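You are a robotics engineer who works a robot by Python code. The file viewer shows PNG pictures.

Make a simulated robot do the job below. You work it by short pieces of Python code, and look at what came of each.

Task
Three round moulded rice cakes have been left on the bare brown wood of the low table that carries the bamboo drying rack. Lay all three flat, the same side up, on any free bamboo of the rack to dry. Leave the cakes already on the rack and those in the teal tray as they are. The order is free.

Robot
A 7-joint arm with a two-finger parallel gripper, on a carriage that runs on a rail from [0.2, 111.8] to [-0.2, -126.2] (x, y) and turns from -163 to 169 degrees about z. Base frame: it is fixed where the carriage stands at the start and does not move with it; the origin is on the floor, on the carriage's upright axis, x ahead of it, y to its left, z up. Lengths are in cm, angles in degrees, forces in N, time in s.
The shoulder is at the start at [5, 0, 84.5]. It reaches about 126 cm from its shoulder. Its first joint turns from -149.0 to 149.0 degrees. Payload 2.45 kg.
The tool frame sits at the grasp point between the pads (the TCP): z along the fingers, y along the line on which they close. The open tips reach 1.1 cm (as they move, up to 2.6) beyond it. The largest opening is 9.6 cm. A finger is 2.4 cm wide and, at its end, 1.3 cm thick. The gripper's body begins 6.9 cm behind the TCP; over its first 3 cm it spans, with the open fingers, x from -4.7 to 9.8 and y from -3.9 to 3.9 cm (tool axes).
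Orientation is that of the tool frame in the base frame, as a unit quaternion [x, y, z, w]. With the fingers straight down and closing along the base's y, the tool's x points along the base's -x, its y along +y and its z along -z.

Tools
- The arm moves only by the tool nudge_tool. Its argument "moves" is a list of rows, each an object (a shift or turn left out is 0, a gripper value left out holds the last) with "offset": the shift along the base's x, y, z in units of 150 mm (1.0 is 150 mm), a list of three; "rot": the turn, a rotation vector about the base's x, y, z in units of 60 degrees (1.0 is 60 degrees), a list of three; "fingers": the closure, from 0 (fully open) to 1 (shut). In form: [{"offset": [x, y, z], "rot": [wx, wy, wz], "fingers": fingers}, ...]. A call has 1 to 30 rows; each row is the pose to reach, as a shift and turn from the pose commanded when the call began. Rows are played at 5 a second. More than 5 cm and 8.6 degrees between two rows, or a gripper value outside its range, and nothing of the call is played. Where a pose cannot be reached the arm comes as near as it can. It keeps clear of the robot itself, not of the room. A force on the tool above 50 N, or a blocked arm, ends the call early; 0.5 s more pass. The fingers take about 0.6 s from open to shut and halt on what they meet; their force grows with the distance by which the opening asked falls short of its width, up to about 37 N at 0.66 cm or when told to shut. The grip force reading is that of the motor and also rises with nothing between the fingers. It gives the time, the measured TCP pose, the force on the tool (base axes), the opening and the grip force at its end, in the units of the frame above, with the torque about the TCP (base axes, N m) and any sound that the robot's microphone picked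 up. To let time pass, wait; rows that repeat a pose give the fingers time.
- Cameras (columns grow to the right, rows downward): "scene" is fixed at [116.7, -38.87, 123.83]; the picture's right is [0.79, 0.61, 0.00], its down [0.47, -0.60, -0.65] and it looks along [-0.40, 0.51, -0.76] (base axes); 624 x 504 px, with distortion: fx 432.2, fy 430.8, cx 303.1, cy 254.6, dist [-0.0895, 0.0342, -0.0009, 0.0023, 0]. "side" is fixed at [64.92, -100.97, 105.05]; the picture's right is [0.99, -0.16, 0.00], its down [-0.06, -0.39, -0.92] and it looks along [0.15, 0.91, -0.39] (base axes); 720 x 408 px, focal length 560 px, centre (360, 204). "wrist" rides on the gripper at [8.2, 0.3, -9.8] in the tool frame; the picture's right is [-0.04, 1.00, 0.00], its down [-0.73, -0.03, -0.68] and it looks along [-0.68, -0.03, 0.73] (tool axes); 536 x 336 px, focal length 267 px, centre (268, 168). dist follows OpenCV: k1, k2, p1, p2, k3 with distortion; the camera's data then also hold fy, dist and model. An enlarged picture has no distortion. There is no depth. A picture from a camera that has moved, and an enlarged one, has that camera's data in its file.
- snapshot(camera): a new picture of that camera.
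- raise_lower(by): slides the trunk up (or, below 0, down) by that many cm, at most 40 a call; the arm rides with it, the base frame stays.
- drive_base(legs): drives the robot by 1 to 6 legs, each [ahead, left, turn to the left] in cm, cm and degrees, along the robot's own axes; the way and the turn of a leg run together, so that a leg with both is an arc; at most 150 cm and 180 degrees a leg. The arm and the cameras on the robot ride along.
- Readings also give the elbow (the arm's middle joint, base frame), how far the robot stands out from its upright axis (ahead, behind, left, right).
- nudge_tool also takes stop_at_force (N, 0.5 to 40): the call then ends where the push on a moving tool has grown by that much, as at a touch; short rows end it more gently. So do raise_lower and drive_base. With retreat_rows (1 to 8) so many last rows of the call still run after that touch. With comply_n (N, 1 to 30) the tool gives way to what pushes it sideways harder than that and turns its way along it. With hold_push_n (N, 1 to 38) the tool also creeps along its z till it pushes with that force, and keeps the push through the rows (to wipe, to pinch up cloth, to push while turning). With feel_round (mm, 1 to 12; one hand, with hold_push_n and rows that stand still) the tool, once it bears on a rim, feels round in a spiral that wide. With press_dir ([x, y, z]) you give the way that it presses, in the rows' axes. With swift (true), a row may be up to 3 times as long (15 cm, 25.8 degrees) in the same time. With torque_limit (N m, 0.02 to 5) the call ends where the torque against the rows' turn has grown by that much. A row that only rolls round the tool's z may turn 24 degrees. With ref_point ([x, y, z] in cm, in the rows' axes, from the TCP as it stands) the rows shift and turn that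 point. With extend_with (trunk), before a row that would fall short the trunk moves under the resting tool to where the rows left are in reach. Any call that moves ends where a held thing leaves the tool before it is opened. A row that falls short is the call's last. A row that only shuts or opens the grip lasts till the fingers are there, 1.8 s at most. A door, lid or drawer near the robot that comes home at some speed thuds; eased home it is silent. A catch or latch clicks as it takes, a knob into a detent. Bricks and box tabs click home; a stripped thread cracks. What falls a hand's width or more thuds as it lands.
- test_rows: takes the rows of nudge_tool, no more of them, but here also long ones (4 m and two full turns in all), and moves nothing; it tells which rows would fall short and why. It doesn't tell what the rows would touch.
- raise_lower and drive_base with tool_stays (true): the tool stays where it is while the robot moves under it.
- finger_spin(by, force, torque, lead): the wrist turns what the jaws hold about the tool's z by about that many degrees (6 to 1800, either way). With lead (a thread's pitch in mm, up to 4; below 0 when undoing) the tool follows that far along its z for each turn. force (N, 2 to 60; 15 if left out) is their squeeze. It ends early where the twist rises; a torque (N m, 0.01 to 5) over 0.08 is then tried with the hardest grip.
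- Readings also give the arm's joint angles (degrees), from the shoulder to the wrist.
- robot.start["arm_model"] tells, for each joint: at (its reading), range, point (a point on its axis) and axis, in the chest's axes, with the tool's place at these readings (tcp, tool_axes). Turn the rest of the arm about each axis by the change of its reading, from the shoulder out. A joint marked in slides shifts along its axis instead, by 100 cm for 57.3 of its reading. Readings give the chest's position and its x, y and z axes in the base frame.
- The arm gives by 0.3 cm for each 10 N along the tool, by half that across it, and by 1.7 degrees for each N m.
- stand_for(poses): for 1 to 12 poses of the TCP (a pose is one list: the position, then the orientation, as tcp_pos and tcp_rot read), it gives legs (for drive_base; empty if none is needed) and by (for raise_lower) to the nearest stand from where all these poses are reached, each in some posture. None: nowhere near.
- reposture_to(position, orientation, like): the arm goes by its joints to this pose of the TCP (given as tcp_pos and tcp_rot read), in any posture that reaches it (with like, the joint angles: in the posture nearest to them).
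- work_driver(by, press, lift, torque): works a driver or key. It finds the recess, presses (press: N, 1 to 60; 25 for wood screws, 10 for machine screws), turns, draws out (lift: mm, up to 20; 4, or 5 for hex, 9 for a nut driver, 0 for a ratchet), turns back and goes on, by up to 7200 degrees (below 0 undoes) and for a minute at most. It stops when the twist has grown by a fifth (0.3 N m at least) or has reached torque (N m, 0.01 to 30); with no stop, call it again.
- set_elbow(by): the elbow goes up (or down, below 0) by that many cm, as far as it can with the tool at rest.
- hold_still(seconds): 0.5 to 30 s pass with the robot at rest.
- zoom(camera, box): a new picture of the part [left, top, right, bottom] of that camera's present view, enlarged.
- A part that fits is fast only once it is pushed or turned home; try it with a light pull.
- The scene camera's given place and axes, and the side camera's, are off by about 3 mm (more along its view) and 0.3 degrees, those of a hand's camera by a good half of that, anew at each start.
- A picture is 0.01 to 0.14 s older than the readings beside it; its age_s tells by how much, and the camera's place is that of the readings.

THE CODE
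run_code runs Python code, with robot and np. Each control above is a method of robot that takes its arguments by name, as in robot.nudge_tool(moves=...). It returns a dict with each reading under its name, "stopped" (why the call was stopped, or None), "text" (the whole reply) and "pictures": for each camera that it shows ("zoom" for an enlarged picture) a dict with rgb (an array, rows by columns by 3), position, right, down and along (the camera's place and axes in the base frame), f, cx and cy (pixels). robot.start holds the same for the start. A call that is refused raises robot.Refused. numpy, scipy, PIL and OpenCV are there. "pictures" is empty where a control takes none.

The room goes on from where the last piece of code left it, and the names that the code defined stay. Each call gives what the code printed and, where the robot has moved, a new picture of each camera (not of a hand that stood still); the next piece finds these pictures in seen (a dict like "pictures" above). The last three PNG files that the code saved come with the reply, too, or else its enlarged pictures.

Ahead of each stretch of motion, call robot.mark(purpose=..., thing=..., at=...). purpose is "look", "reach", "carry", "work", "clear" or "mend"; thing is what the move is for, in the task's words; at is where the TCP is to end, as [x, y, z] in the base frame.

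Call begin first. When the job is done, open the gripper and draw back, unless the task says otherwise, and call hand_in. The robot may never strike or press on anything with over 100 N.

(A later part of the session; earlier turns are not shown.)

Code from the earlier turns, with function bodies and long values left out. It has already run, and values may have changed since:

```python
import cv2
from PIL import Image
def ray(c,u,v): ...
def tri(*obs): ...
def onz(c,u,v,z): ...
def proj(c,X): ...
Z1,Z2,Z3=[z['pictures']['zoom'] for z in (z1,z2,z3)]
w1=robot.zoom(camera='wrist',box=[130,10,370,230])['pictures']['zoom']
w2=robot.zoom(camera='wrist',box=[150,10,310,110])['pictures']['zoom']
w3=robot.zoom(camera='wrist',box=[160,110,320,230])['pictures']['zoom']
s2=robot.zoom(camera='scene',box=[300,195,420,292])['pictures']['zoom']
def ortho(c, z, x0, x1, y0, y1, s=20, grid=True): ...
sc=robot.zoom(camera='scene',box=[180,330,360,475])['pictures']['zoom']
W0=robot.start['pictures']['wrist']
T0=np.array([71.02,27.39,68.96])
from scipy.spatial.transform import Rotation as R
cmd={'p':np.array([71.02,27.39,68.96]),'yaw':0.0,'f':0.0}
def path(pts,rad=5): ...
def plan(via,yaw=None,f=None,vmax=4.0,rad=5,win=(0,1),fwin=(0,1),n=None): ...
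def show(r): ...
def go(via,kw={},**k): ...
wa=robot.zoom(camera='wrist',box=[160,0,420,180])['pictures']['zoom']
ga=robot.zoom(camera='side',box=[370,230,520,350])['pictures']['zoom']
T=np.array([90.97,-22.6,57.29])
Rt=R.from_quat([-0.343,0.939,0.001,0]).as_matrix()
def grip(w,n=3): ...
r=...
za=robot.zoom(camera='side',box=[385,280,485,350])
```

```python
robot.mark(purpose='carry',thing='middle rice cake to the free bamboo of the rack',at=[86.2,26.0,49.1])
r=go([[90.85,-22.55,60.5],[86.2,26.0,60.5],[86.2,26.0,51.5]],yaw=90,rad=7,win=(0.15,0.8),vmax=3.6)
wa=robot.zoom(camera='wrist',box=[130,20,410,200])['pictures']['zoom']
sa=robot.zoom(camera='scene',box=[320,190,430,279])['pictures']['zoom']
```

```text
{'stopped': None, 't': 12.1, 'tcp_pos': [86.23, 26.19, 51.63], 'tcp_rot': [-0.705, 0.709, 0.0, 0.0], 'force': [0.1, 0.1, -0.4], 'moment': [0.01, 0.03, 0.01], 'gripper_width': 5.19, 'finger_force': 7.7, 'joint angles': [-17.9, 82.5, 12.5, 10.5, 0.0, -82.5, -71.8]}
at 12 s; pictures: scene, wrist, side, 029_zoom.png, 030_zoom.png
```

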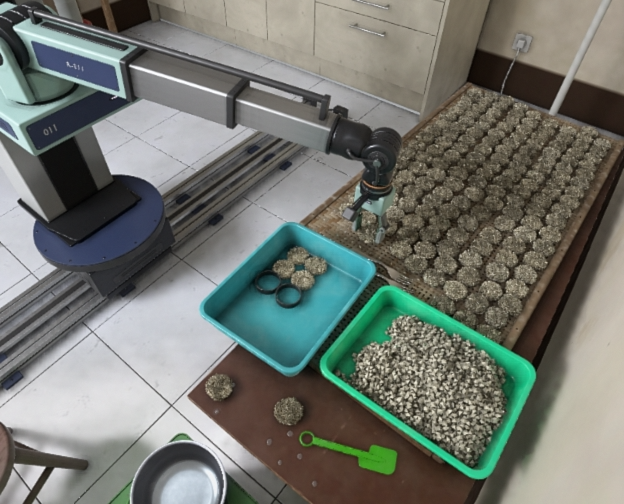

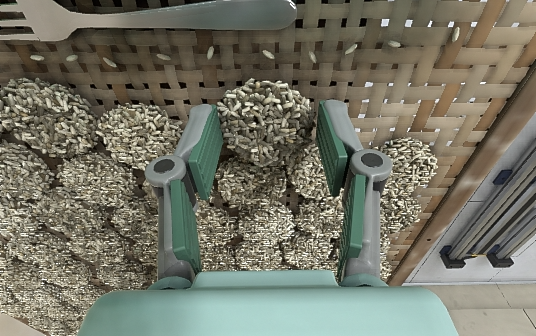

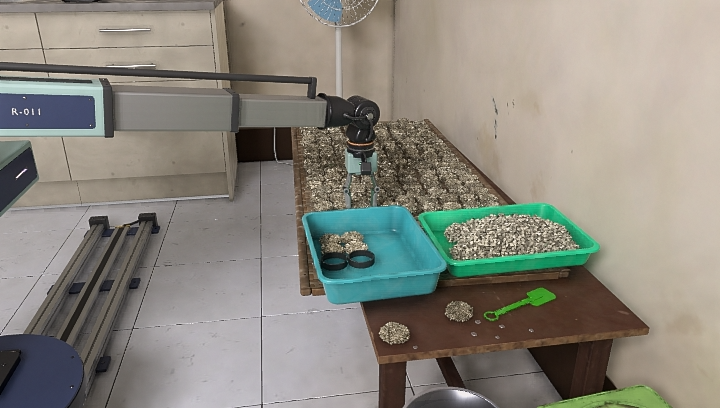

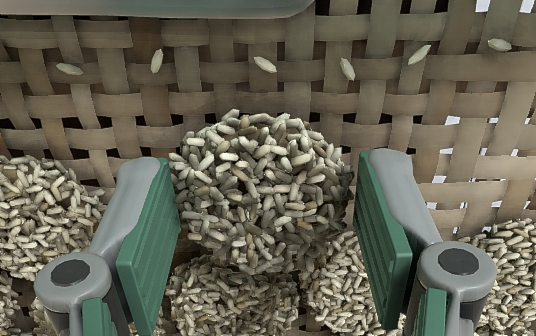

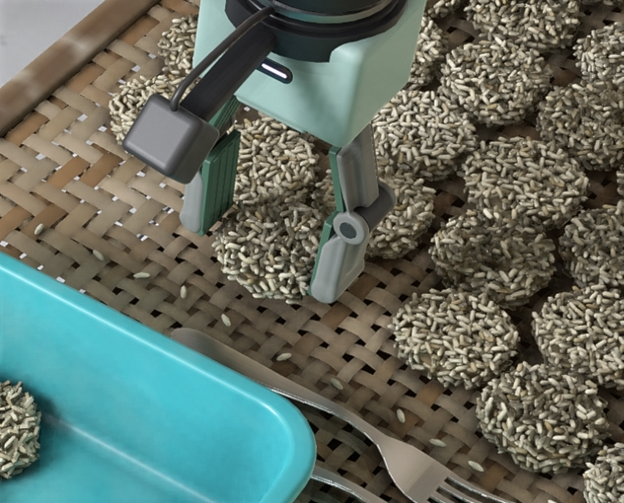

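```python
for n,w,a,b in [('g1',(499,45),(s2,194,208),(w2,297,285)),('g3',(347,69),(s2,271,242),(w3,283,33)),('g4',(265,64),(s2,311,268),(w3,282,72)),('g5',(157,61),(s2,363,301),(w3,284,117)),('g6',(69,69),(s2,412,325),(w3,291,151))]:
    print(n,tri((wa,*w),a),tri((wa,*w),b))
W=seen['wrist']
im=ortho(W,46.6,70,100,15,38,s=25)
cv2.circle(im,(int((26.19-15)*25),int((86.23-70)*25)),int(2.7*25),(255,0,255),1)
Image.fromarray(im).save('o1.png')
```

```text
g1 (array([78.83, 23.54, 45.76]), [0.09, 0.09]) (array([79.42, 23.25, 46.82]), [0.09, 0.09])
g3 (array([83.32, 23.68, 46.34]), [0.24, 0.24]) (array([83.61, 23.74, 46.75]), [0.07, 0.07])
g4 (array([85.78, 23.27, 46.66]), [0.24, 0.24]) (array([85.98, 23.46, 46.8 ]), [0.07, 0.07])
g5 (array([88.82, 22.9 , 46.93]), [0.27, 0.27]) (array([89.09, 23.27, 46.72]), [0.07, 0.07])
g6 (array([91.33, 22.95, 47.06]), [0.26, 0.26]) (array([91.75, 23.42, 46.58]), [0.07, 0.07])
at 12 s; pictures: o1.png
```

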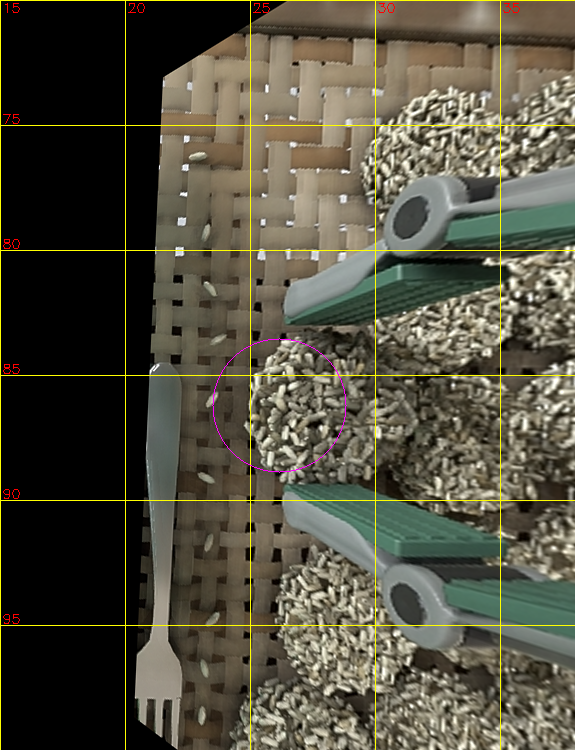

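```python
def lower(zs,force=2.0):
    rows=[{'offset':[0,0,float((z-cmd['p'][2])/15)]} for z in zs]
    r=robot.nudge_tool(moves=rows,stop_at_force=force)
    cmd['p']=np.array(r['tcp_pos']) if r['stopped'] else np.r_[cmd['p'][:2],zs[-1]]
    show(r);return r
r=lower([51.0,50.5,50.05,49.7,49.45,49.3,49.15,49.0,48.85,48.7,48.55])
print(r['text'])
wa=robot.zoom(camera='wrist',box=[130,20,410,200])['pictures']['zoom']
sa=robot.zoom(camera='scene',box=[320,190,430,279])['pictures']['zoom']
```

```text
{'stopped': "stopped in row 6: the force on the tool changed by as much as was asked; the commanded pose now lies on the row's line, as far along as the tool got", 't': 13.8, 'tcp_pos': [86.25, 26.19, 50.1], 'tcp_rot': [-0.706, 0.708, 0.0, 0.0], 'force': [0.6, -0.9, 0.3], 'moment': [-0.02, -0.05, -0.01], 'gripper_width': 5.19, 'finger_force': 10.0, 'joint angles': [-17.8, 81.5, 12.5, 10.5, 0.0, -81.5, -71.9]}
t: 13.8
tcp_pos: [86.25, 26.19, 50.1]
tcp_rot: [-0.706, 0.708, 0.0, 0.0]
force: [0.6, -0.9, 0.3]
moment: [-0.02, -0.05, -0.01]
gripper_width: 5.19
finger_force: 10.0
joint angles: [-17.8, 81.5, 12.5, 10.5, 0.0, -81.5, -71.9]
elbow: [76.66, 23.04, 73.04]
joints allow a turn about the tool's z of: [240.0, -100.0]
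trunk travel left (down, up): [-35.0, 36.0]
robot x, y, heading: [0.0, -0.19, -0.1]
stands out: [90.8, 26.7, 132.9, 147.2]
chest position: [0.07, -0.07, 84.49]
chest axes: [[1.0, 0.0, 0.0], [0.0, 1.0, 0.0], [0.0, 0.0, 1.0]]
stopped in row 6: the force on the tool changed by as much as was asked; the commanded pose now lies on the row's line, as far along as the tool got
at 14 s; pictures: scene, wrist, side, 033_zoom.png, 034_zoom.png
```

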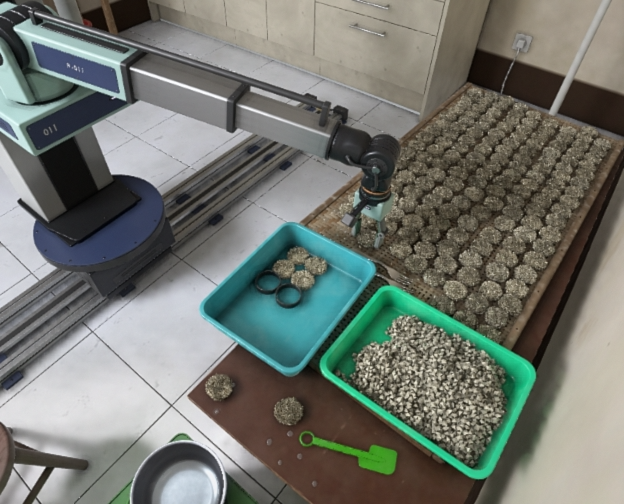

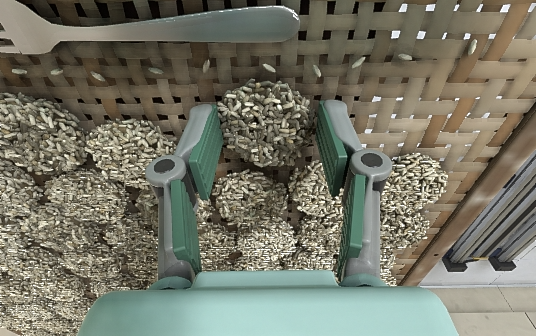

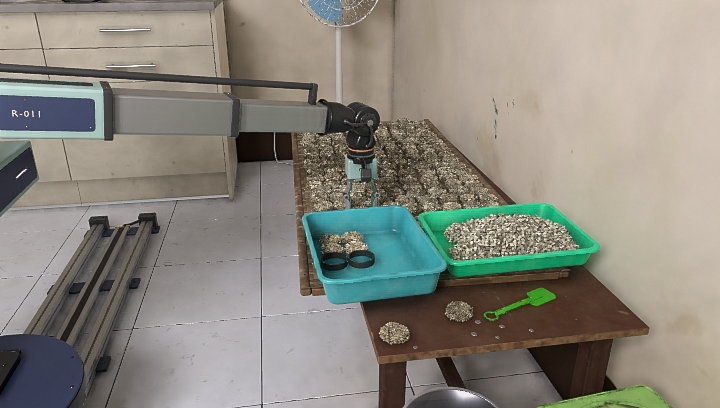

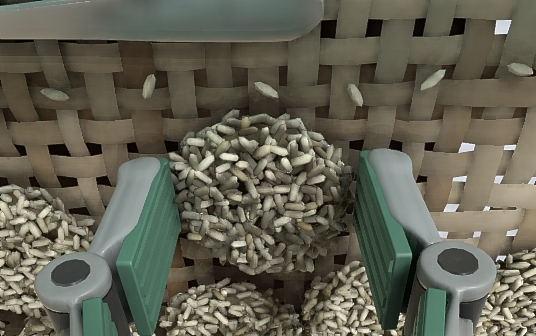

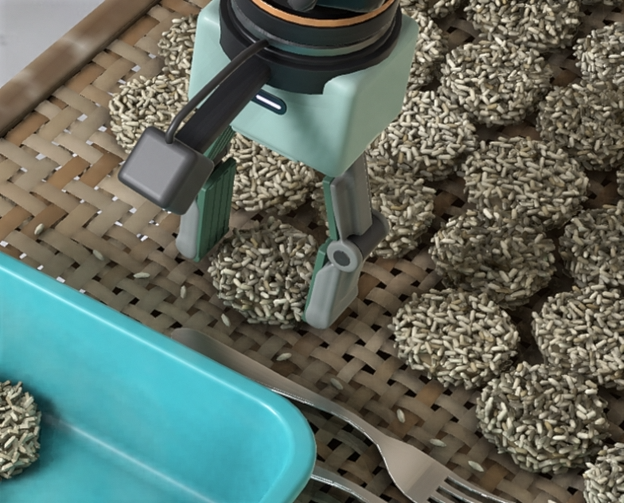

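```python
Wn=seen['wrist'];Tn=np.array(r['tcp_pos']);Rn=R.from_quat(r['tcp_rot']).as_matrix()
def wcam(T,q):
    Rq=R.from_quat(q).as_matrix();M=Rq@Rn.T
    return dict(position=np.array(T)+M@(Wn['position']-Tn),right=M@Wn['right'],down=M@Wn['down'],along=M@Wn['along'],f=Wn['f'],cx=Wn['cx'],cy=Wn['cy'])
Wg=wcam([90.88,-22.4,48.22],[-0.343,0.939,0.001,0]);Wh=wcam([90.97,-22.6,57.29],[-0.343,0.939,0.001,0])
print('table spotC',tri((Wg,215,209),(Wh,229,139)),tri((Wg,215,209),(Z2,620,200)),tri((Wg,215,209),(Z1,448,398)))
print('table spotA',tri((Wg,264,8),(Z2,281,338)),tri((Wg,264,8),(Z1,124,300)))
for n,w,a,b in [('g1',(520,69),(s2,194,208),(w2,297,285)),('g3',(355,95),(s2,271,242),(w3,283,33)),('g4',(266,90),(s2,311,268),(w3,282,72)),('g5',(149,86),(s2,363,301),(w3,284,117)),('g6',(55,95),(s2,412,325),(w3,291,151))]:
    print(n,tri((wa,*w),a),tri((wa,*w),b))
print('held cake',tri((wa,262,190),(sa,263,272)))
print('rack cake',tri((Wn,131,152),(sa,455,337)), tri((Wn,131,152),(w3,378,187)))
print('c2 in hand at pick',tri((Wg,266,122),(za['pictures']['zoom'],345,286)))
```

```text
table spotC (array([ 99.85, -20.72,  45.15]), [0.05, 0.05]) (array([ 99.86, -20.65,  45.26]), [0.11, 0.11]) (array([ 99.69, -20.8 ,  45.27]), [0.05, 0.05])
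table spotA (array([ 86.72, -26.  ,  45.45]), [0.15, 0.15]) (array([ 86.58, -26.03,  45.33]), [0.07, 0.07])
g1 (array([78.85, 23.5 , 45.79]), [0.09, 0.09]) (array([79.45, 23.22, 46.74]), [0.11, 0.11])
g3 (array([83.44, 23.52, 46.58]), [0.28, 0.28]) (array([83.7 , 23.73, 46.63]), [0.06, 0.06])
g4 (array([85.91, 23.05, 47.  ]), [0.28, 0.28]) (array([86.13, 23.46, 46.63]), [0.04, 0.04])
g5 (array([88.93, 22.66, 47.28]), [0.29, 0.29]) (array([89.33, 23.26, 46.47]), [0.03, 0.03])
g6 (array([91.41, 22.76, 47.34]), [0.28, 0.28]) (array([92.02, 23.43, 46.36]), [0.0, 0.0])
held cake (array([86.2 , 25.01, 48.66]), [0.27, 0.27])
rack cake (array([94.17, 27.17, 48.11]), [0.16, 0.16]) (array([95.2 , 28.52, 46.54]), [0.13, 0.13])
c2 in hand at pick (array([ 90.61, -22.83,  46.36]), [0.11, 0.11])
at 14 s; pictures: none, as the robot has not moved
```

```python
r=lower(list(np.arange(49.95,48.9,-0.12)),force=3.0)
print(r['text'])
wa=robot.zoom(camera='wrist',box=[130,20,410,200])['pictures']['zoom']
sa=robot.zoom(camera='scene',box=[320,190,430,279])['pictures']['zoom']
```

```text
{'stopped': "stopped in row 3: the force on the tool changed by as much as was asked; the commanded pose now lies on the row's line, as far along as the tool got", 't': 14.9, 'tcp_pos': [86.24, 26.19, 50.1], 'tcp_rot': [-0.705, 0.709, 0.0, 0.0], 'force': [-0.2, -0.6, 0.1], 'moment': [0.02, -0.03, 0.0], 'gripper_width': 5.19, 'finger_force': 10.7, 'joint angles': [-17.8, 81.5, 12.5, 10.5, 0.0, -81.5, -71.9]}
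t: 14.9
tcp_pos: [86.24, 26.19, 50.1]
tcp_rot: [-0.705, 0.709, 0.0, 0.0]
force: [-0.2, -0.6, 0.1]
moment: [0.02, -0.03, 0.0]
gripper_width: 5.19
finger_force: 10.7
joint angles: [-17.8, 81.5, 12.5, 10.5, 0.0, -81.5, -71.9]
elbow: [76.66, 23.04, 73.04]
joints allow a turn about the tool's z of: [240.0, -100.0]
trunk travel left (down, up): [-35.0, 36.0]
robot x, y, heading: [0.0, -0.19, -0.1]
stands out: [90.8, 26.7, 132.9, 147.2]
chest position: [0.07, -0.07, 84.49]
chest axes: [[1.0, 0.0, 0.0], [0.0, 1.0, 0.0], [0.0, 0.0, 1.0]]
stopped in row 3: the force on the tool changed by as much as was asked; the commanded pose now lies on the row's line, as far along as the tool got
at 15 s; pictures: scene, wrist, side, 037_zoom.png, 038_zoom.png
```

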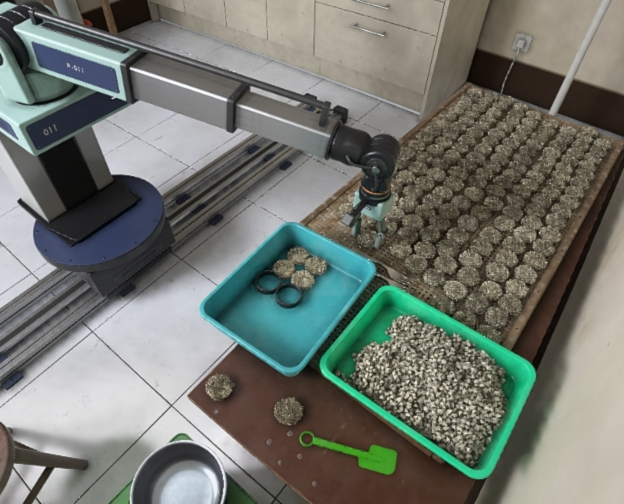

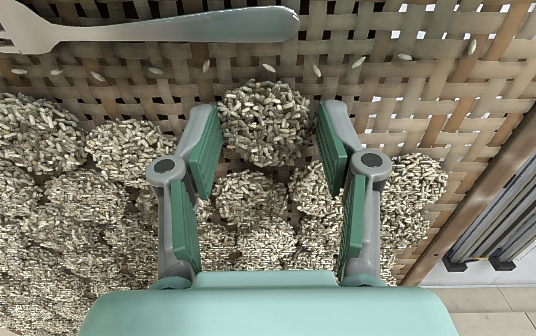

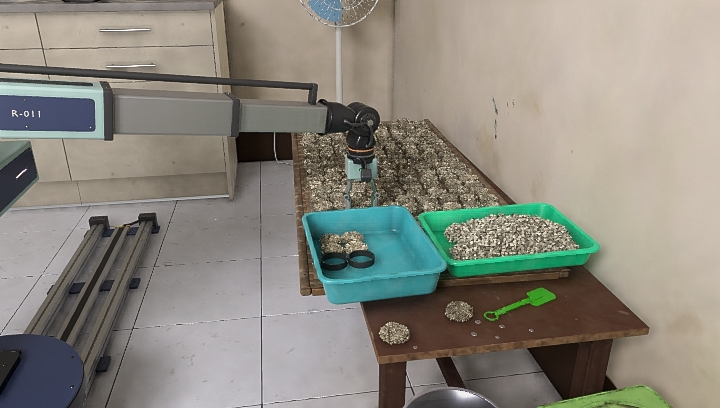

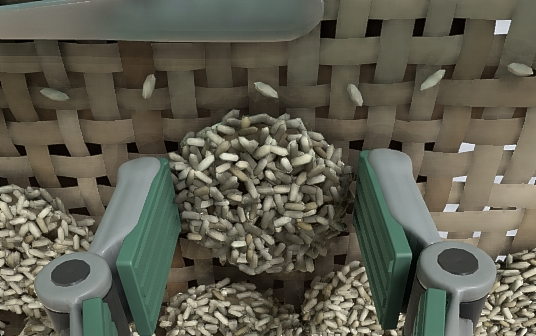

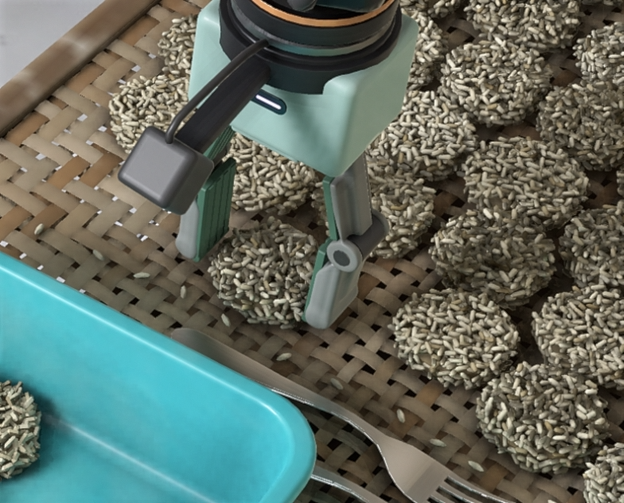

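```python
Wn2=seen['wrist']
def gray(im): return cv2.cvtColor(im,cv2.COLOR_RGB2GRAY).astype(np.float32)
def sweep(a,b,box,zs,s=20):
    out=[]
    for z in zs:
        A=gray(ortho(a,z,*box,s=s,grid=False));B=gray(ortho(b,z,*box,s=s,grid=False))
        A=A-cv2.GaussianBlur(A,(0,0),10);B=B-cv2.GaussianBlur(B,(0,0),10)
        m=int(0.45*s)
        res=cv2.matchTemplate(A,B[m:-m,m:-m],cv2.TM_CCOEFF_NORMED);_,mx,_,loc=cv2.minMaxLoc(res)
        out.append((round(z,2),round(float(res[m,m]),3),round(mx,3),(np.array(loc)-m)/s))
    return out
for o in sweep(W,Wn2,(75,95,22.2,24.6),np.arange(46,47.6,0.15),s=40):print(o)
print()
for o in sweep(w1,Wn2,(76,94,21.5,24.6),np.arange(46,47.6,0.15)):print(o)
a=robot.zoom(camera='wrist',box=[200,55,335,180])
b=robot.zoom(camera='scene',box=[345,222,395,262])
c=robot.zoom(camera='side',box=[520,245,600,295])
```

```text
(np.float64(46.0), 0.494, 0.627, array([ 0.025, -0.1  ]))
(np.float64(46.15), 0.494, 0.647, array([ 0.05, -0.1 ]))
(np.float64(46.3), 0.485, 0.666, array([ 0.05, -0.1 ]))
(np.float64(46.45), 0.472, 0.686, array([ 0.05 , -0.125]))
(np.float64(46.6), 0.446, 0.697, array([ 0.075, -0.125]))
(np.float64(46.75), 0.408, 0.709, array([ 0.075, -0.125]))
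(np.float64(46.9), 0.375, 0.715, array([ 0.075, -0.125]))
(np.float64(47.05), 0.346, 0.715, array([ 0.075, -0.125]))
(np.float64(47.2), 0.322, 0.722, array([ 0.1  , -0.125]))
(np.float64(47.35), 0.305, 0.725, array([ 0.1  , -0.125]))
(np.float64(47.5), 0.285, 0.724, array([ 0.1  , -0.125]))

(np.float64(46.0), -0.02, 0.24, array([-0.2,  0.3]))
(np.float64(46.15), 0.122, 0.252, array([-0.1,  0.2]))
(np.float64(46.3), 0.254, 0.271, array([-0.05,  0.1 ]))
(np.float64(46.45), 0.284, 0.291, array([ 0.05, -0.05]))
(np.float64(46.6), 0.236, 0.298, array([ 0.1 , -0.15]))
(np.float64(46.75), 0.141, 0.292, array([ 0.2, -0.3]))
(np.float64(46.9), 0.015, 0.293, array([ 0.3, -0.4]))
(np.float64(47.05), -0.071, 0.301, array([ 0.4 , -0.45]))
(np.float64(47.2), -0.118, 0.341, array([ 0.45, -0.45]))
(np.float64(47.35), -0.105, 0.296, array([ 0.45, -0.45]))
(np.float64(47.5), -0.052, 0.177, array([-0.35,  0.15]))
at 15 s; pictures: 040_zoom.png, 041_zoom.png, 042_zoom.png
```

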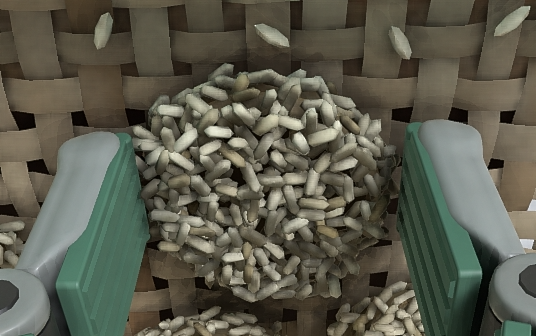

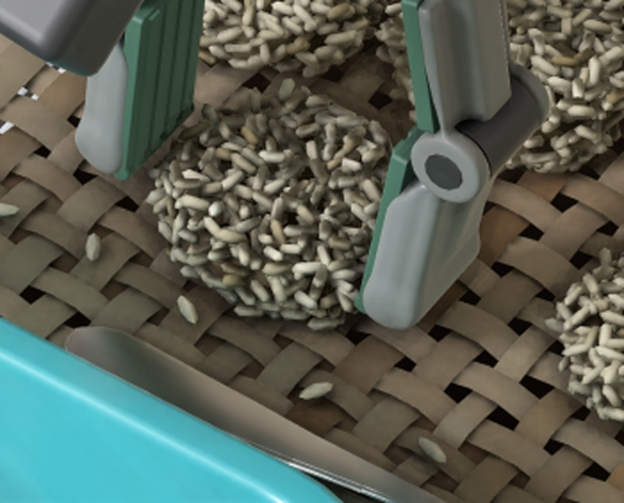

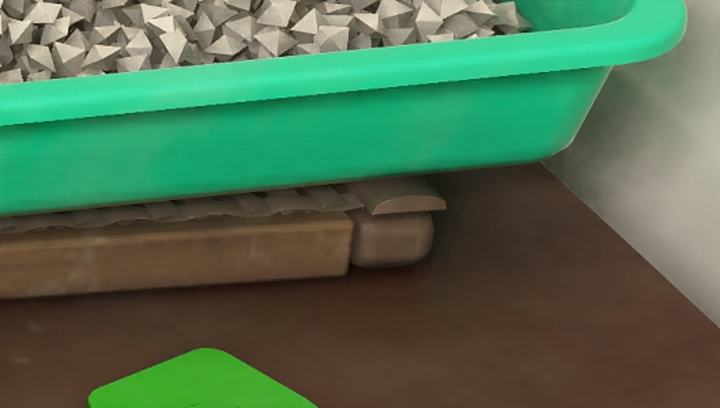

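```python
def release(w=6.5,up=(0.3,1.3,3.0,4.5,5.2)):
    f=1-w/9.6
    rows=[{'fingers':float((cmd['f']+f)/2)},{'fingers':float(f)},{'fingers':float(f)}]+[{'offset':[0,0,u/15],'fingers':float(f)} for u in up]
    r=robot.nudge_tool(moves=rows);cmd['f']=f;cmd['p']=cmd['p']+[0,0,up[-1]];show(r);return r
robot.mark(purpose='clear',thing='first rice cake, laid on the rack',at=[86.24,26.19,55.3])
r=release()
rel1=r['pictures']
if not r['stopped']:
    robot.mark(purpose='reach',thing='rice cake at the corner of the table',at=[83.75,-22.5,48.1])
    r=go([[86.2,23,60.5],[83.75,-22.5,60.5],[83.75,-22.5,48.0]],f=0.26,rad=6,vmax=4.0,fwin=(0.2,0.7))
a=robot.zoom(camera='scene',box=[320,190,430,279])
b=robot.zoom(camera='side',box=[350,280,450,350])
c=robot.zoom(camera='wrist',box=[150,50,390,200])
```

```text
{'stopped': None, 't': 17.2, 'tcp_pos': [86.19, 25.97, 55.27], 'tcp_rot': [0.708, -0.706, 0.0, 0.0], 'force': [0.4, 0.7, 1.6], 'moment': [0.04, 0.0, -0.04], 'gripper_width': 6.42, 'finger_force': 0.0, 'joint angles': [-17.7, 84.9, 12.3, 10.4, 0.0, -84.9, -72.4]}
{'stopped': None, 't': 21.7, 'tcp_pos': [83.81, -22.58, 47.92], 'tcp_rot': [0.709, -0.705, 0.0, 0.0], 'force': [0.3, 0.0, -0.3], 'moment': [-0.03, 0.0, 0.03], 'gripper_width': 7.08, 'finger_force': 0.0, 'joint angles': [16.0, 79.7, 11.5, 9.9, 0.0, -79.8, -106.2]}
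at 22 s; pictures: scene, wrist, side, 045_zoom.png, 046_zoom.png, 047_zoom.png
```

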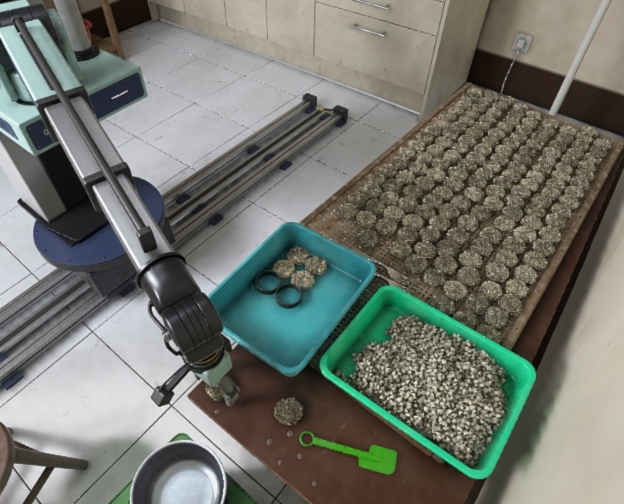

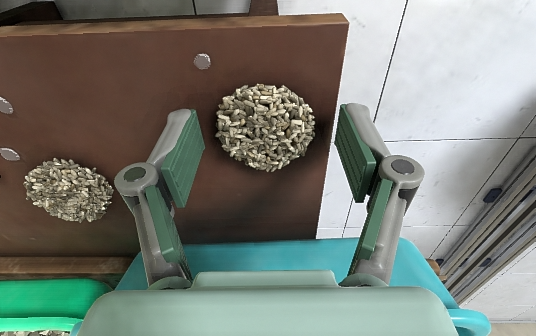

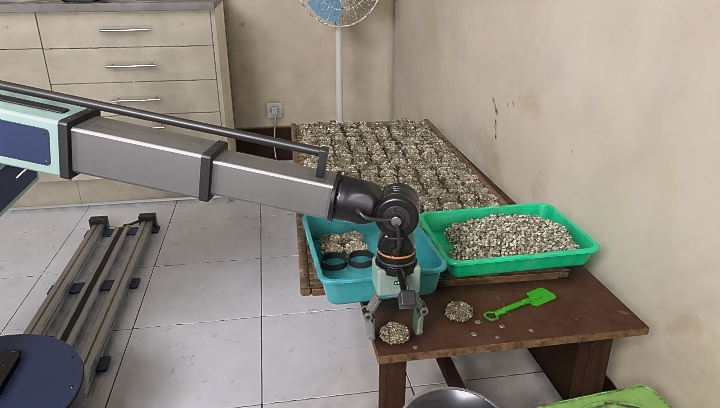

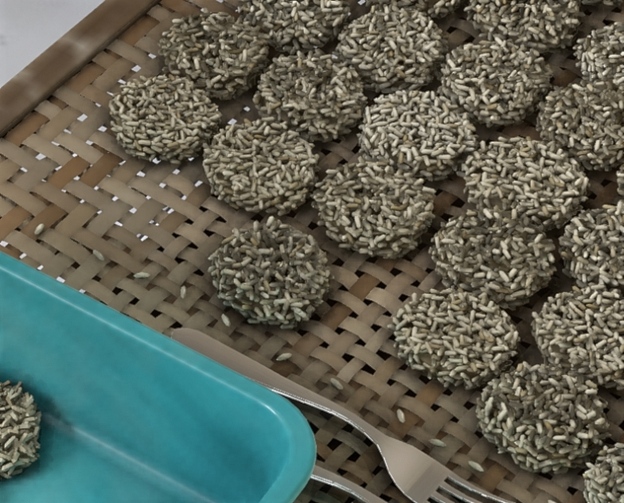

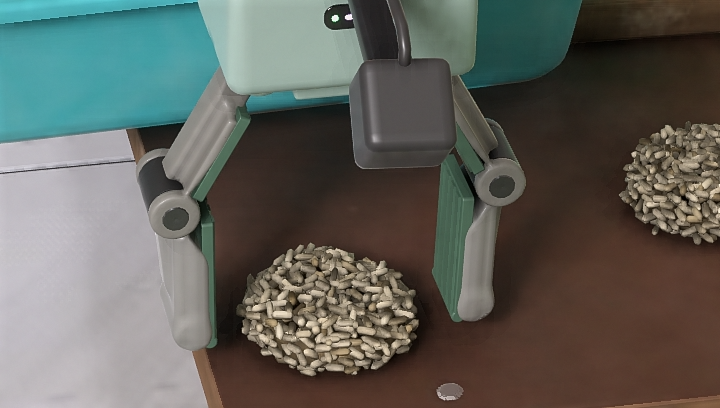

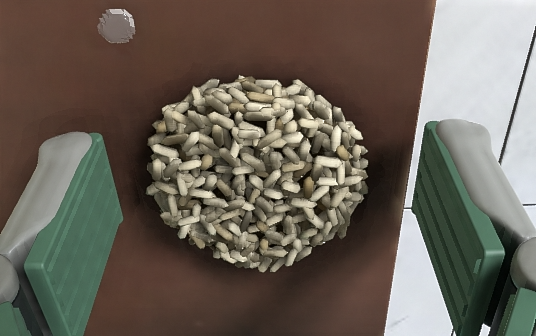

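```python
sa=a['pictures']['zoom']
print('placed',onz(sa,269,272,47.6),'rack cake1',onz(sa,165,117,47.3),'rack cake2',onz(sa,260,168,47.3),'fork end',onz(sa,174,332,46.9))
im=ortho(sa,47.3,68,98,12,38,s=25)
for x,y in [(86.24,26.19),(76.3,25.7),(79.3,20.2)]:
    cv2.circle(im,(int((y-12)*25),int((x-68)*25)),int(2.7*25),(255,0,255),1)
im2=ortho(rel1['wrist'],47.0,68,98,12,38,s=25) if 'wrist' in rel1 else im
Image.fromarray(np.hstack([im,im2])).save('o1.png')
r=grip(4.95)
```

```text
placed [85.93 25.74 47.6 ] rack cake1 [76.93 31.19 47.3 ] rack cake2 [82.11 31.08 47.3 ] fork end [84.33 20.95 46.9 ]
{'stopped': None, 't': 23.7, 'tcp_pos': [83.81, -22.57, 47.91], 'tcp_rot': [0.709, -0.705, 0.0, 0.0], 'force': [0.0, 1.0, 0.5], 'moment': [-0.02, -0.01, 0.04], 'gripper_width': 5.12, 'finger_force': 4.2, 'joint angles': [16.0, 79.7, 11.5, 9.9, 0.0, -79.7, -106.2]}
at 24 s; pictures: scene, wrist, side, o1.png
```

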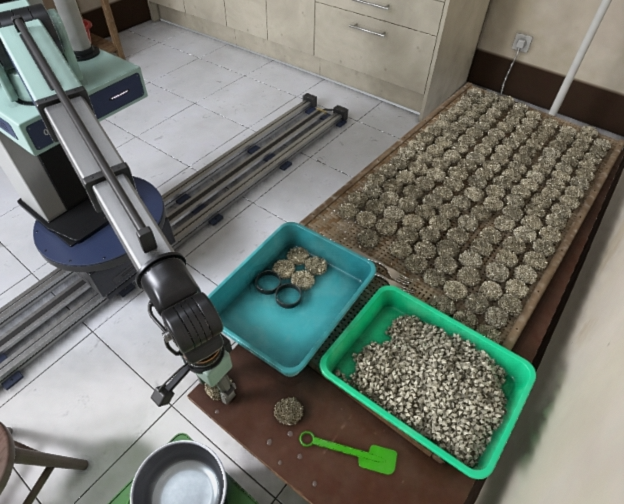

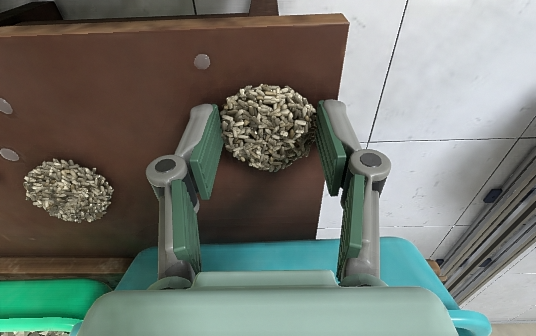

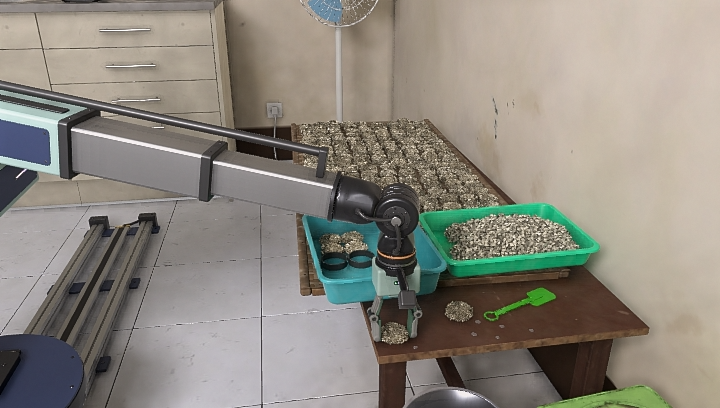

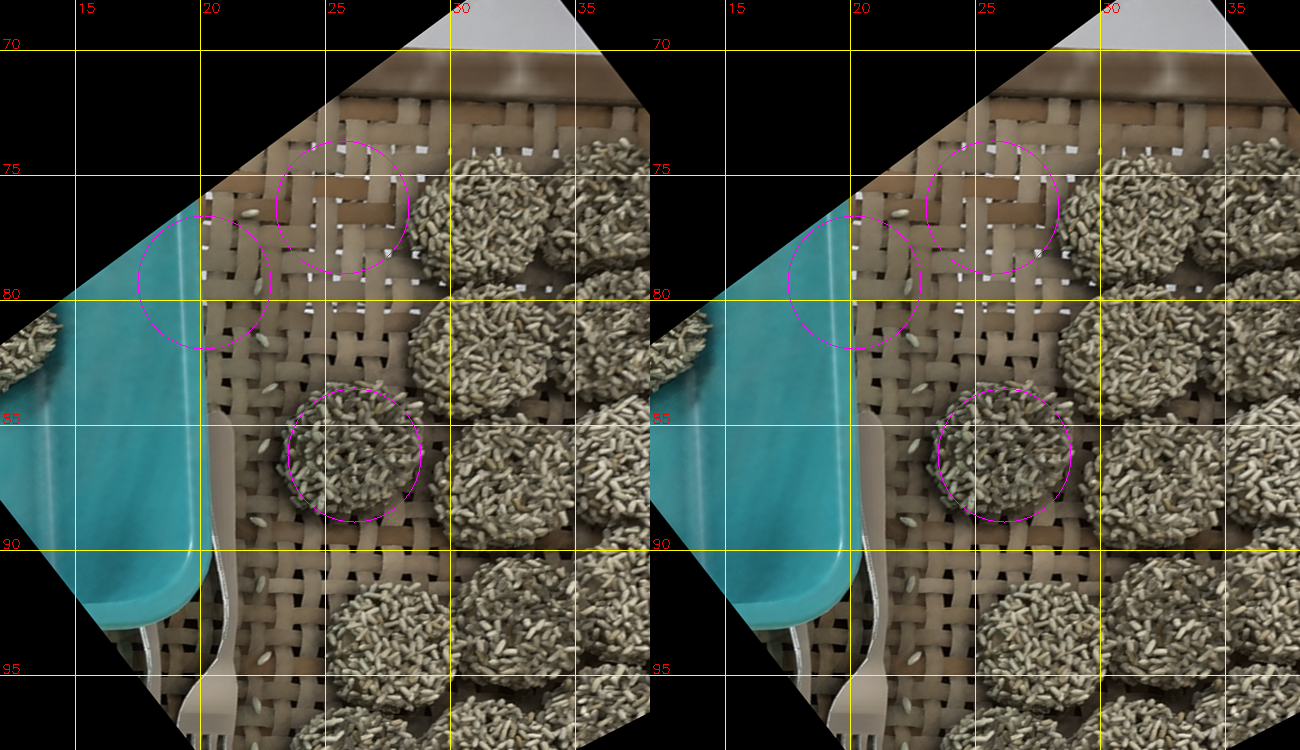

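```python
robot.mark(purpose='carry',thing='second rice cake to the free bamboo of the rack',at=[76.6,25.4,49.8])
r=go([[83.75,-22.5,60.5],[76.6,25.4,60.5],[76.6,25.4,51.2]],rad=7,vmax=3.6)
wa=robot.zoom(camera='wrist',box=[130,20,410,200])['pictures']['zoom']
sa=robot.zoom(camera='scene',box=[300,180,410,269])['pictures']['zoom']
Wb=robot.snapshot(camera='wrist')['pictures']['wrist']
im=ortho(Wb,47.0,68,92,15,38,s=25)
cv2.circle(im,(int((r['tcp_pos'][1]-15)*25),int((r['tcp_pos'][0]-68)*25)),int(2.7*25),(255,0,255),1)
Image.fromarray(im).save('o1.png');Image.fromarray(wa['rgb']).save('o2.png');Image.fromarray(sa['rgb']).save('o3.png')
```

```text
{'stopped': None, 't': 28.8, 'tcp_pos': [76.63, 25.42, 51.18], 'tcp_rot': [0.709, -0.705, 0.0, 0.0], 'force': [-0.2, 0.6, -0.8], 'moment': [0.01, 0.02, -0.01], 'gripper_width': 5.12, 'finger_force': 5.0, 'joint angles': [-19.5, 81.3, 9.5, 8.1, 0.1, -81.3, -70.7]}
at 29 s; pictures: scene, wrist, side, o1.png, o2.png, o3.png
```

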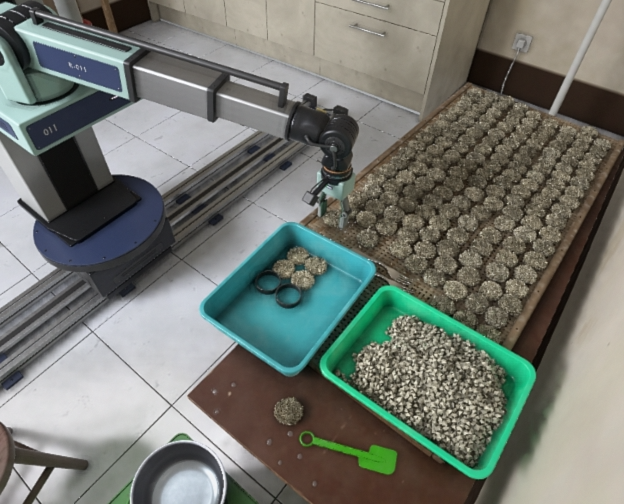

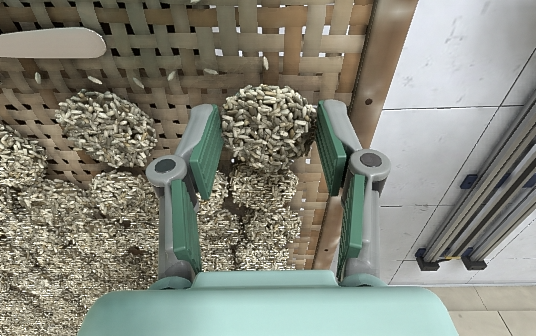

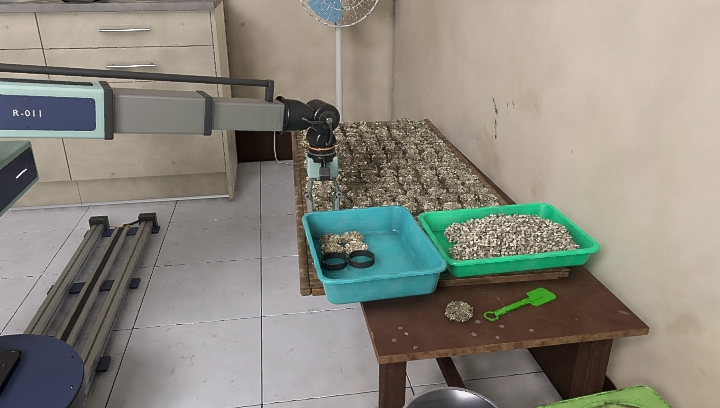

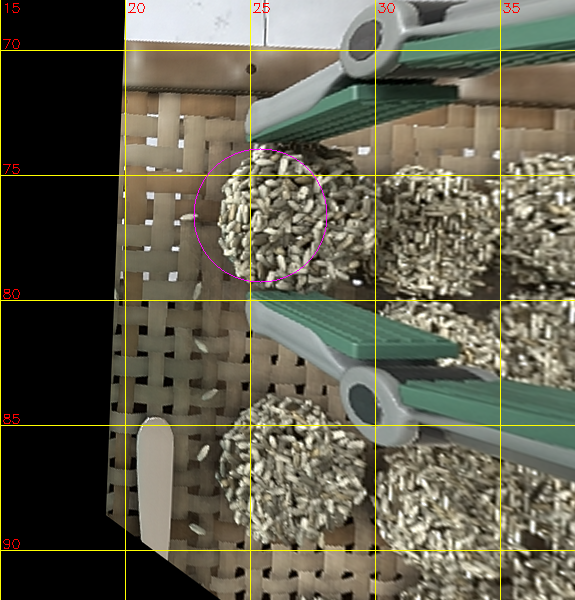

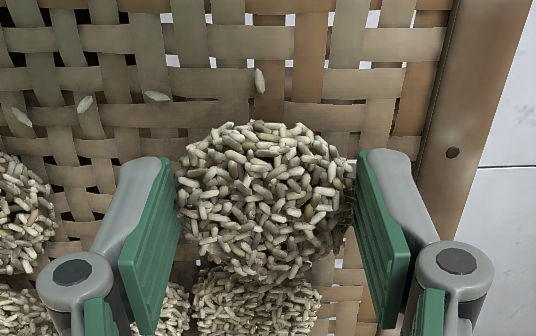

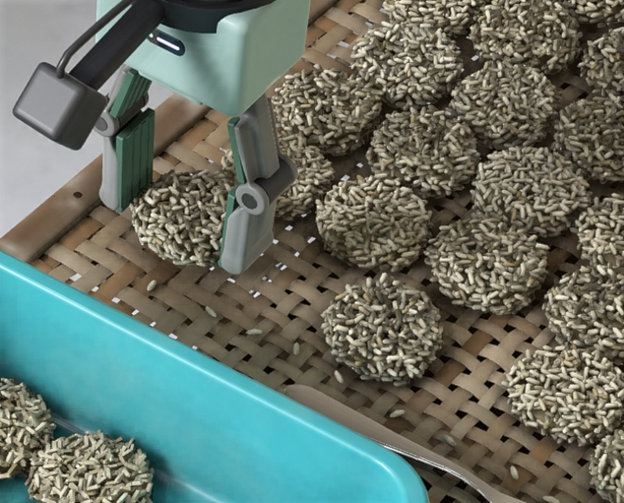

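```python
r=lower([50.75,50.35,50.05,49.85,49.72,49.6,49.48,49.36,49.24],force=2.0)
if r['stopped'] and abs(r['tcp_pos'][2]-49.76)<0.3:
    robot.mark(purpose='clear',thing='second rice cake, laid on the rack',at=[76.6,25.4,55.0])
    r=release(w=6.3)
    if not r['stopped']:
        robot.mark(purpose='reach',thing='last rice cake on the table',at=[96.95,-18.05,48.0])
        r=go([[77.5,23,60.5],[96.95,-18.05,60.5],[96.95,-18.05,48.05]],f=0.27,yaw=115,rad=5.5,vmax=4.0,win=(0.15,0.7),fwin=(0.2,0.7))
a=robot.zoom(camera='scene',box=[300,180,410,269])
b=robot.zoom(camera='side',box=[410,260,510,335])
c=robot.zoom(camera='wrist',box=[150,50,390,200])
```

```text
{'stopped': "stopped in row 6: the force on the tool changed by as much as was asked; the commanded pose now lies on the row's line, as far along as the tool got", 't': 30.5, 'tcp_pos': [76.56, 25.39, 49.74], 'tcp_rot': [0.709, -0.705, 0.0, -0.001], 'force': [0.1, -1.3, 0.7], 'moment': [0.05, -0.01, -0.01], 'gripper_width': 5.12, 'finger_force': 4.5, 'joint angles': [-19.5, 80.3, 9.6, 8.2, 0.1, -80.2, -70.7]}
{'stopped': None, 't': 33.1, 'tcp_pos': [76.62, 25.12, 55.03], 'tcp_rot': [0.709, -0.705, 0.0, -0.001], 'force': [0.0, 0.8, -0.8], 'moment': [0.02, 0.02, 0.01], 'gripper_width': 6.34, 'finger_force': 0.0, 'joint angles': [-19.4, 84.1, 9.3, 8.0, 0.1, -84.1, -70.8]}
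{'stopped': None, 't': 37.6, 'tcp_pos': [97.07, -18.18, 48.11], 'tcp_rot': [0.843, -0.538, -0.001, -0.002], 'force': [-0.3, -0.1, 0.3], 'moment': [0.0, -0.01, 0.0], 'gripper_width': 6.9, 'finger_force': 0.1, 'joint angles': [11.2, 81.1, 14.6, 13.5, 0.2, -81.1, -126.1]}
at 38 s; pictures: scene, wrist, side, 059_zoom.png, 060_zoom.png, 061_zoom.png
```

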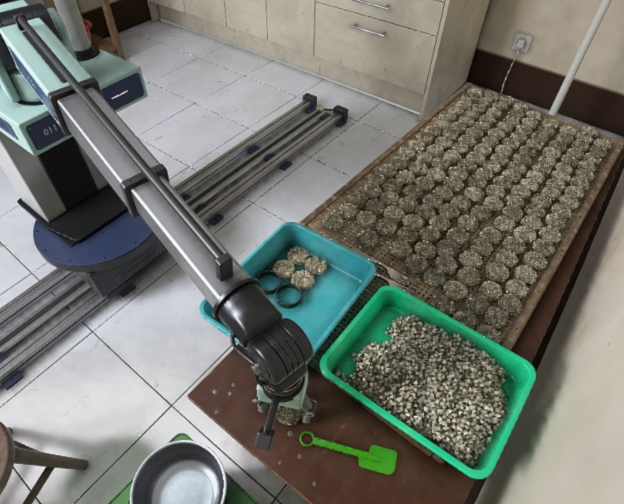

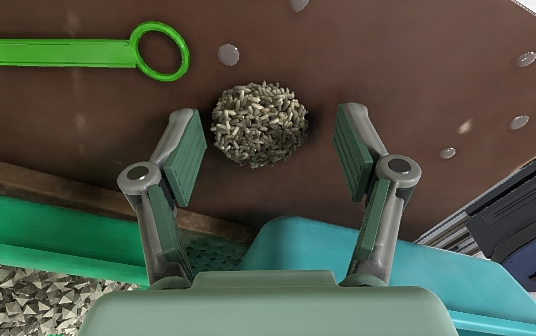

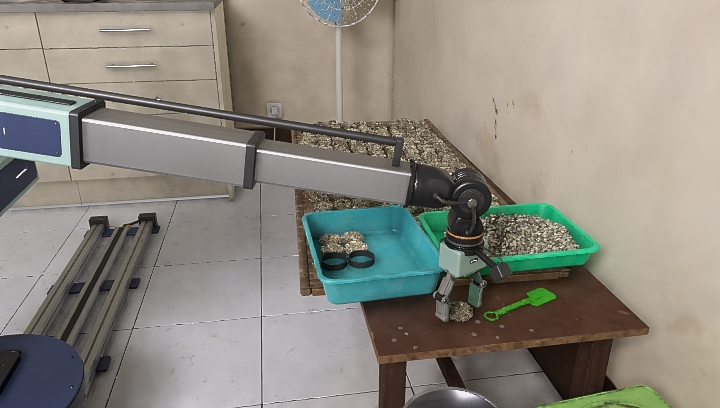

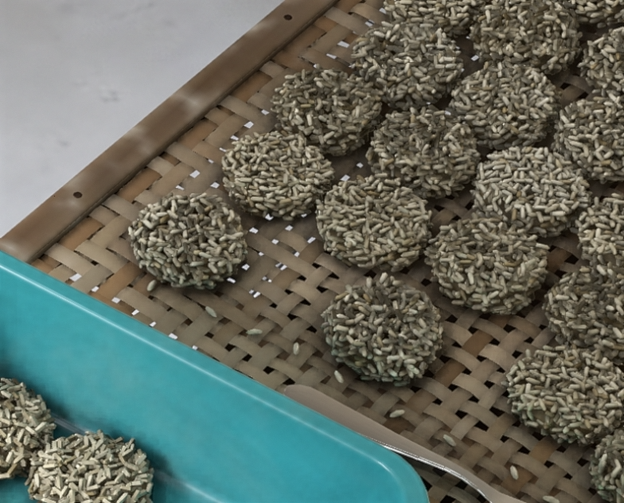

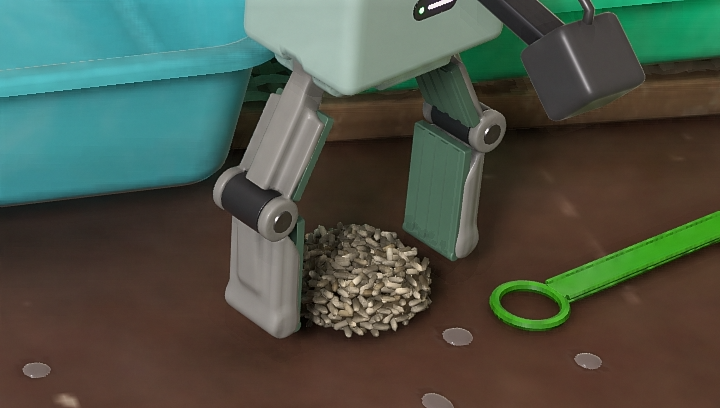

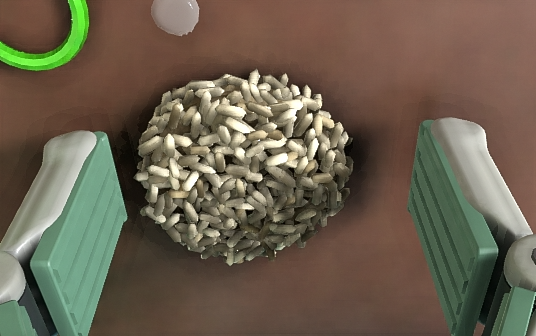

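```python
sa=a['pictures']['zoom']
print('A',onz(sa,382,328,47.6),'B',onz(sa,187,241,47.6))
r=grip(4.9,n=4)
c=robot.zoom(camera='wrist',box=[150,50,390,200])
# rim of the teal tray on the rack side, at rim height, from the start views
for z in (53.0,53.4):
    print(z,'wrist',[onz(W0,u,v,z) for u,v in [(165,90),(178,125),(190,165)]],'scene',[onz(sa,u,v,z) for u,v in [(0,250),(200,352),(380,447)]])
```

```text
A [85.91 25.78 47.6 ] B [76.33 24.9  47.6 ]
{'stopped': None, 't': 39.4, 'tcp_pos': [97.08, -18.18, 48.13], 'tcp_rot': [0.843, -0.538, 0.0, -0.001], 'force': [-0.1, 0.1, 0.5], 'moment': [-0.01, 0.03, -0.01], 'gripper_width': 5.31, 'finger_force': 16.8, 'joint angles': [11.2, 81.1, 14.6, 13.5, 0.2, -81.1, -126.1]}
53.0 wrist [array([75.42, 16.58, 53.  ]), array([79.76, 16.77, 53.  ]), array([85.97, 16.68, 53.  ])] scene [array([73.47, 15.27, 53.  ]), array([83.14, 15.71, 53.  ]), array([91.33, 15.95, 53.  ])]
53.4 wrist [array([75.23, 16.75, 53.4 ]), array([79.5 , 16.94, 53.4 ]), array([85.62, 16.85, 53.4 ])] scene [array([73.72, 14.97, 53.4 ]), array([83.33, 15.4 , 53.4 ]), array([91.48, 15.64, 53.4 ])]
at 39 s; pictures: scene, wrist, side, 064_zoom.png
```

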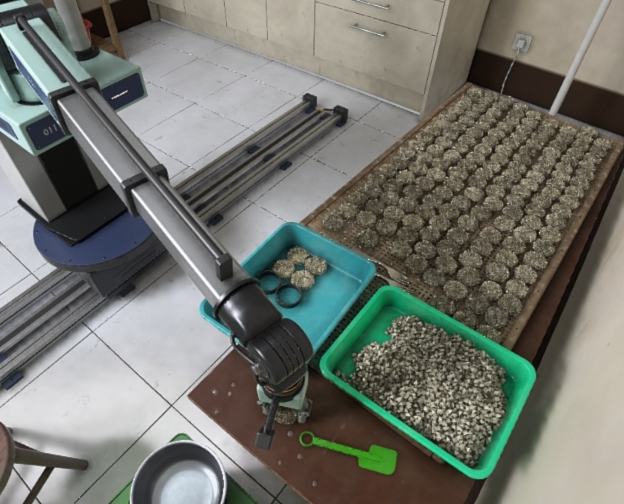

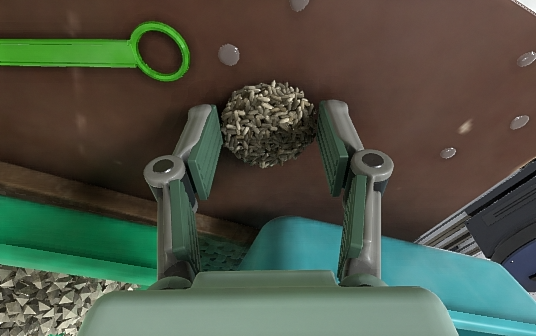

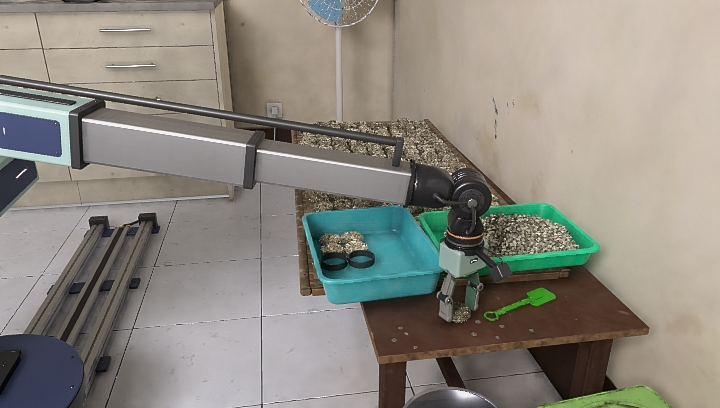

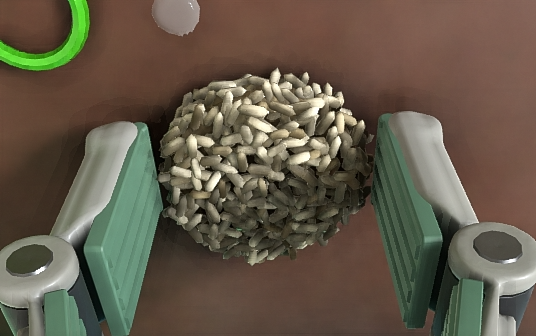

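```python
robot.mark(purpose='carry',thing='last rice cake to the free bamboo of the rack',at=[79.5,20.2,49.95])
r=go([[96.95,-18.05,60.8],[79.45,21.0,60.8],[79.45,20.3,51.5]],yaw=90,rad=5.5,vmax=3.6,win=(0.2,0.75))
wa=robot.zoom(camera='wrist',box=[130,20,410,200])['pictures']['zoom']
sa=robot.zoom(camera='scene',box=[300,180,410,269])['pictures']['zoom']
Wb=robot.snapshot(camera='wrist')['pictures']['wrist']
im=ortho(Wb,47.0,68,92,12,35,s=25)
cv2.circle(im,(int((r['tcp_pos'][1]-12)*25),int((r['tcp_pos'][0]-68)*25)),int(2.7*25),(255,0,255),1)
Image.fromarray(im).save('o1.png');Image.fromarray(wa['rgb']).save('o2.png');Image.fromarray(sa['rgb']).save('o3.png')
```

```text
{'stopped': None, 't': 44.3, 'tcp_pos': [79.33, 20.22, 51.59], 'tcp_rot': [0.707, -0.707, 0.001, 0.0], 'force': [-0.1, -0.2, 0.5], 'moment': [-0.02, 0.04, -0.03], 'gripper_width': 5.31, 'finger_force': 16.2, 'joint angles': [-15.2, 81.7, 9.6, 8.7, 0.0, -81.7, -74.8]}
at 44 s; pictures: scene, wrist, side, o1.png, o2.png, o3.png
```

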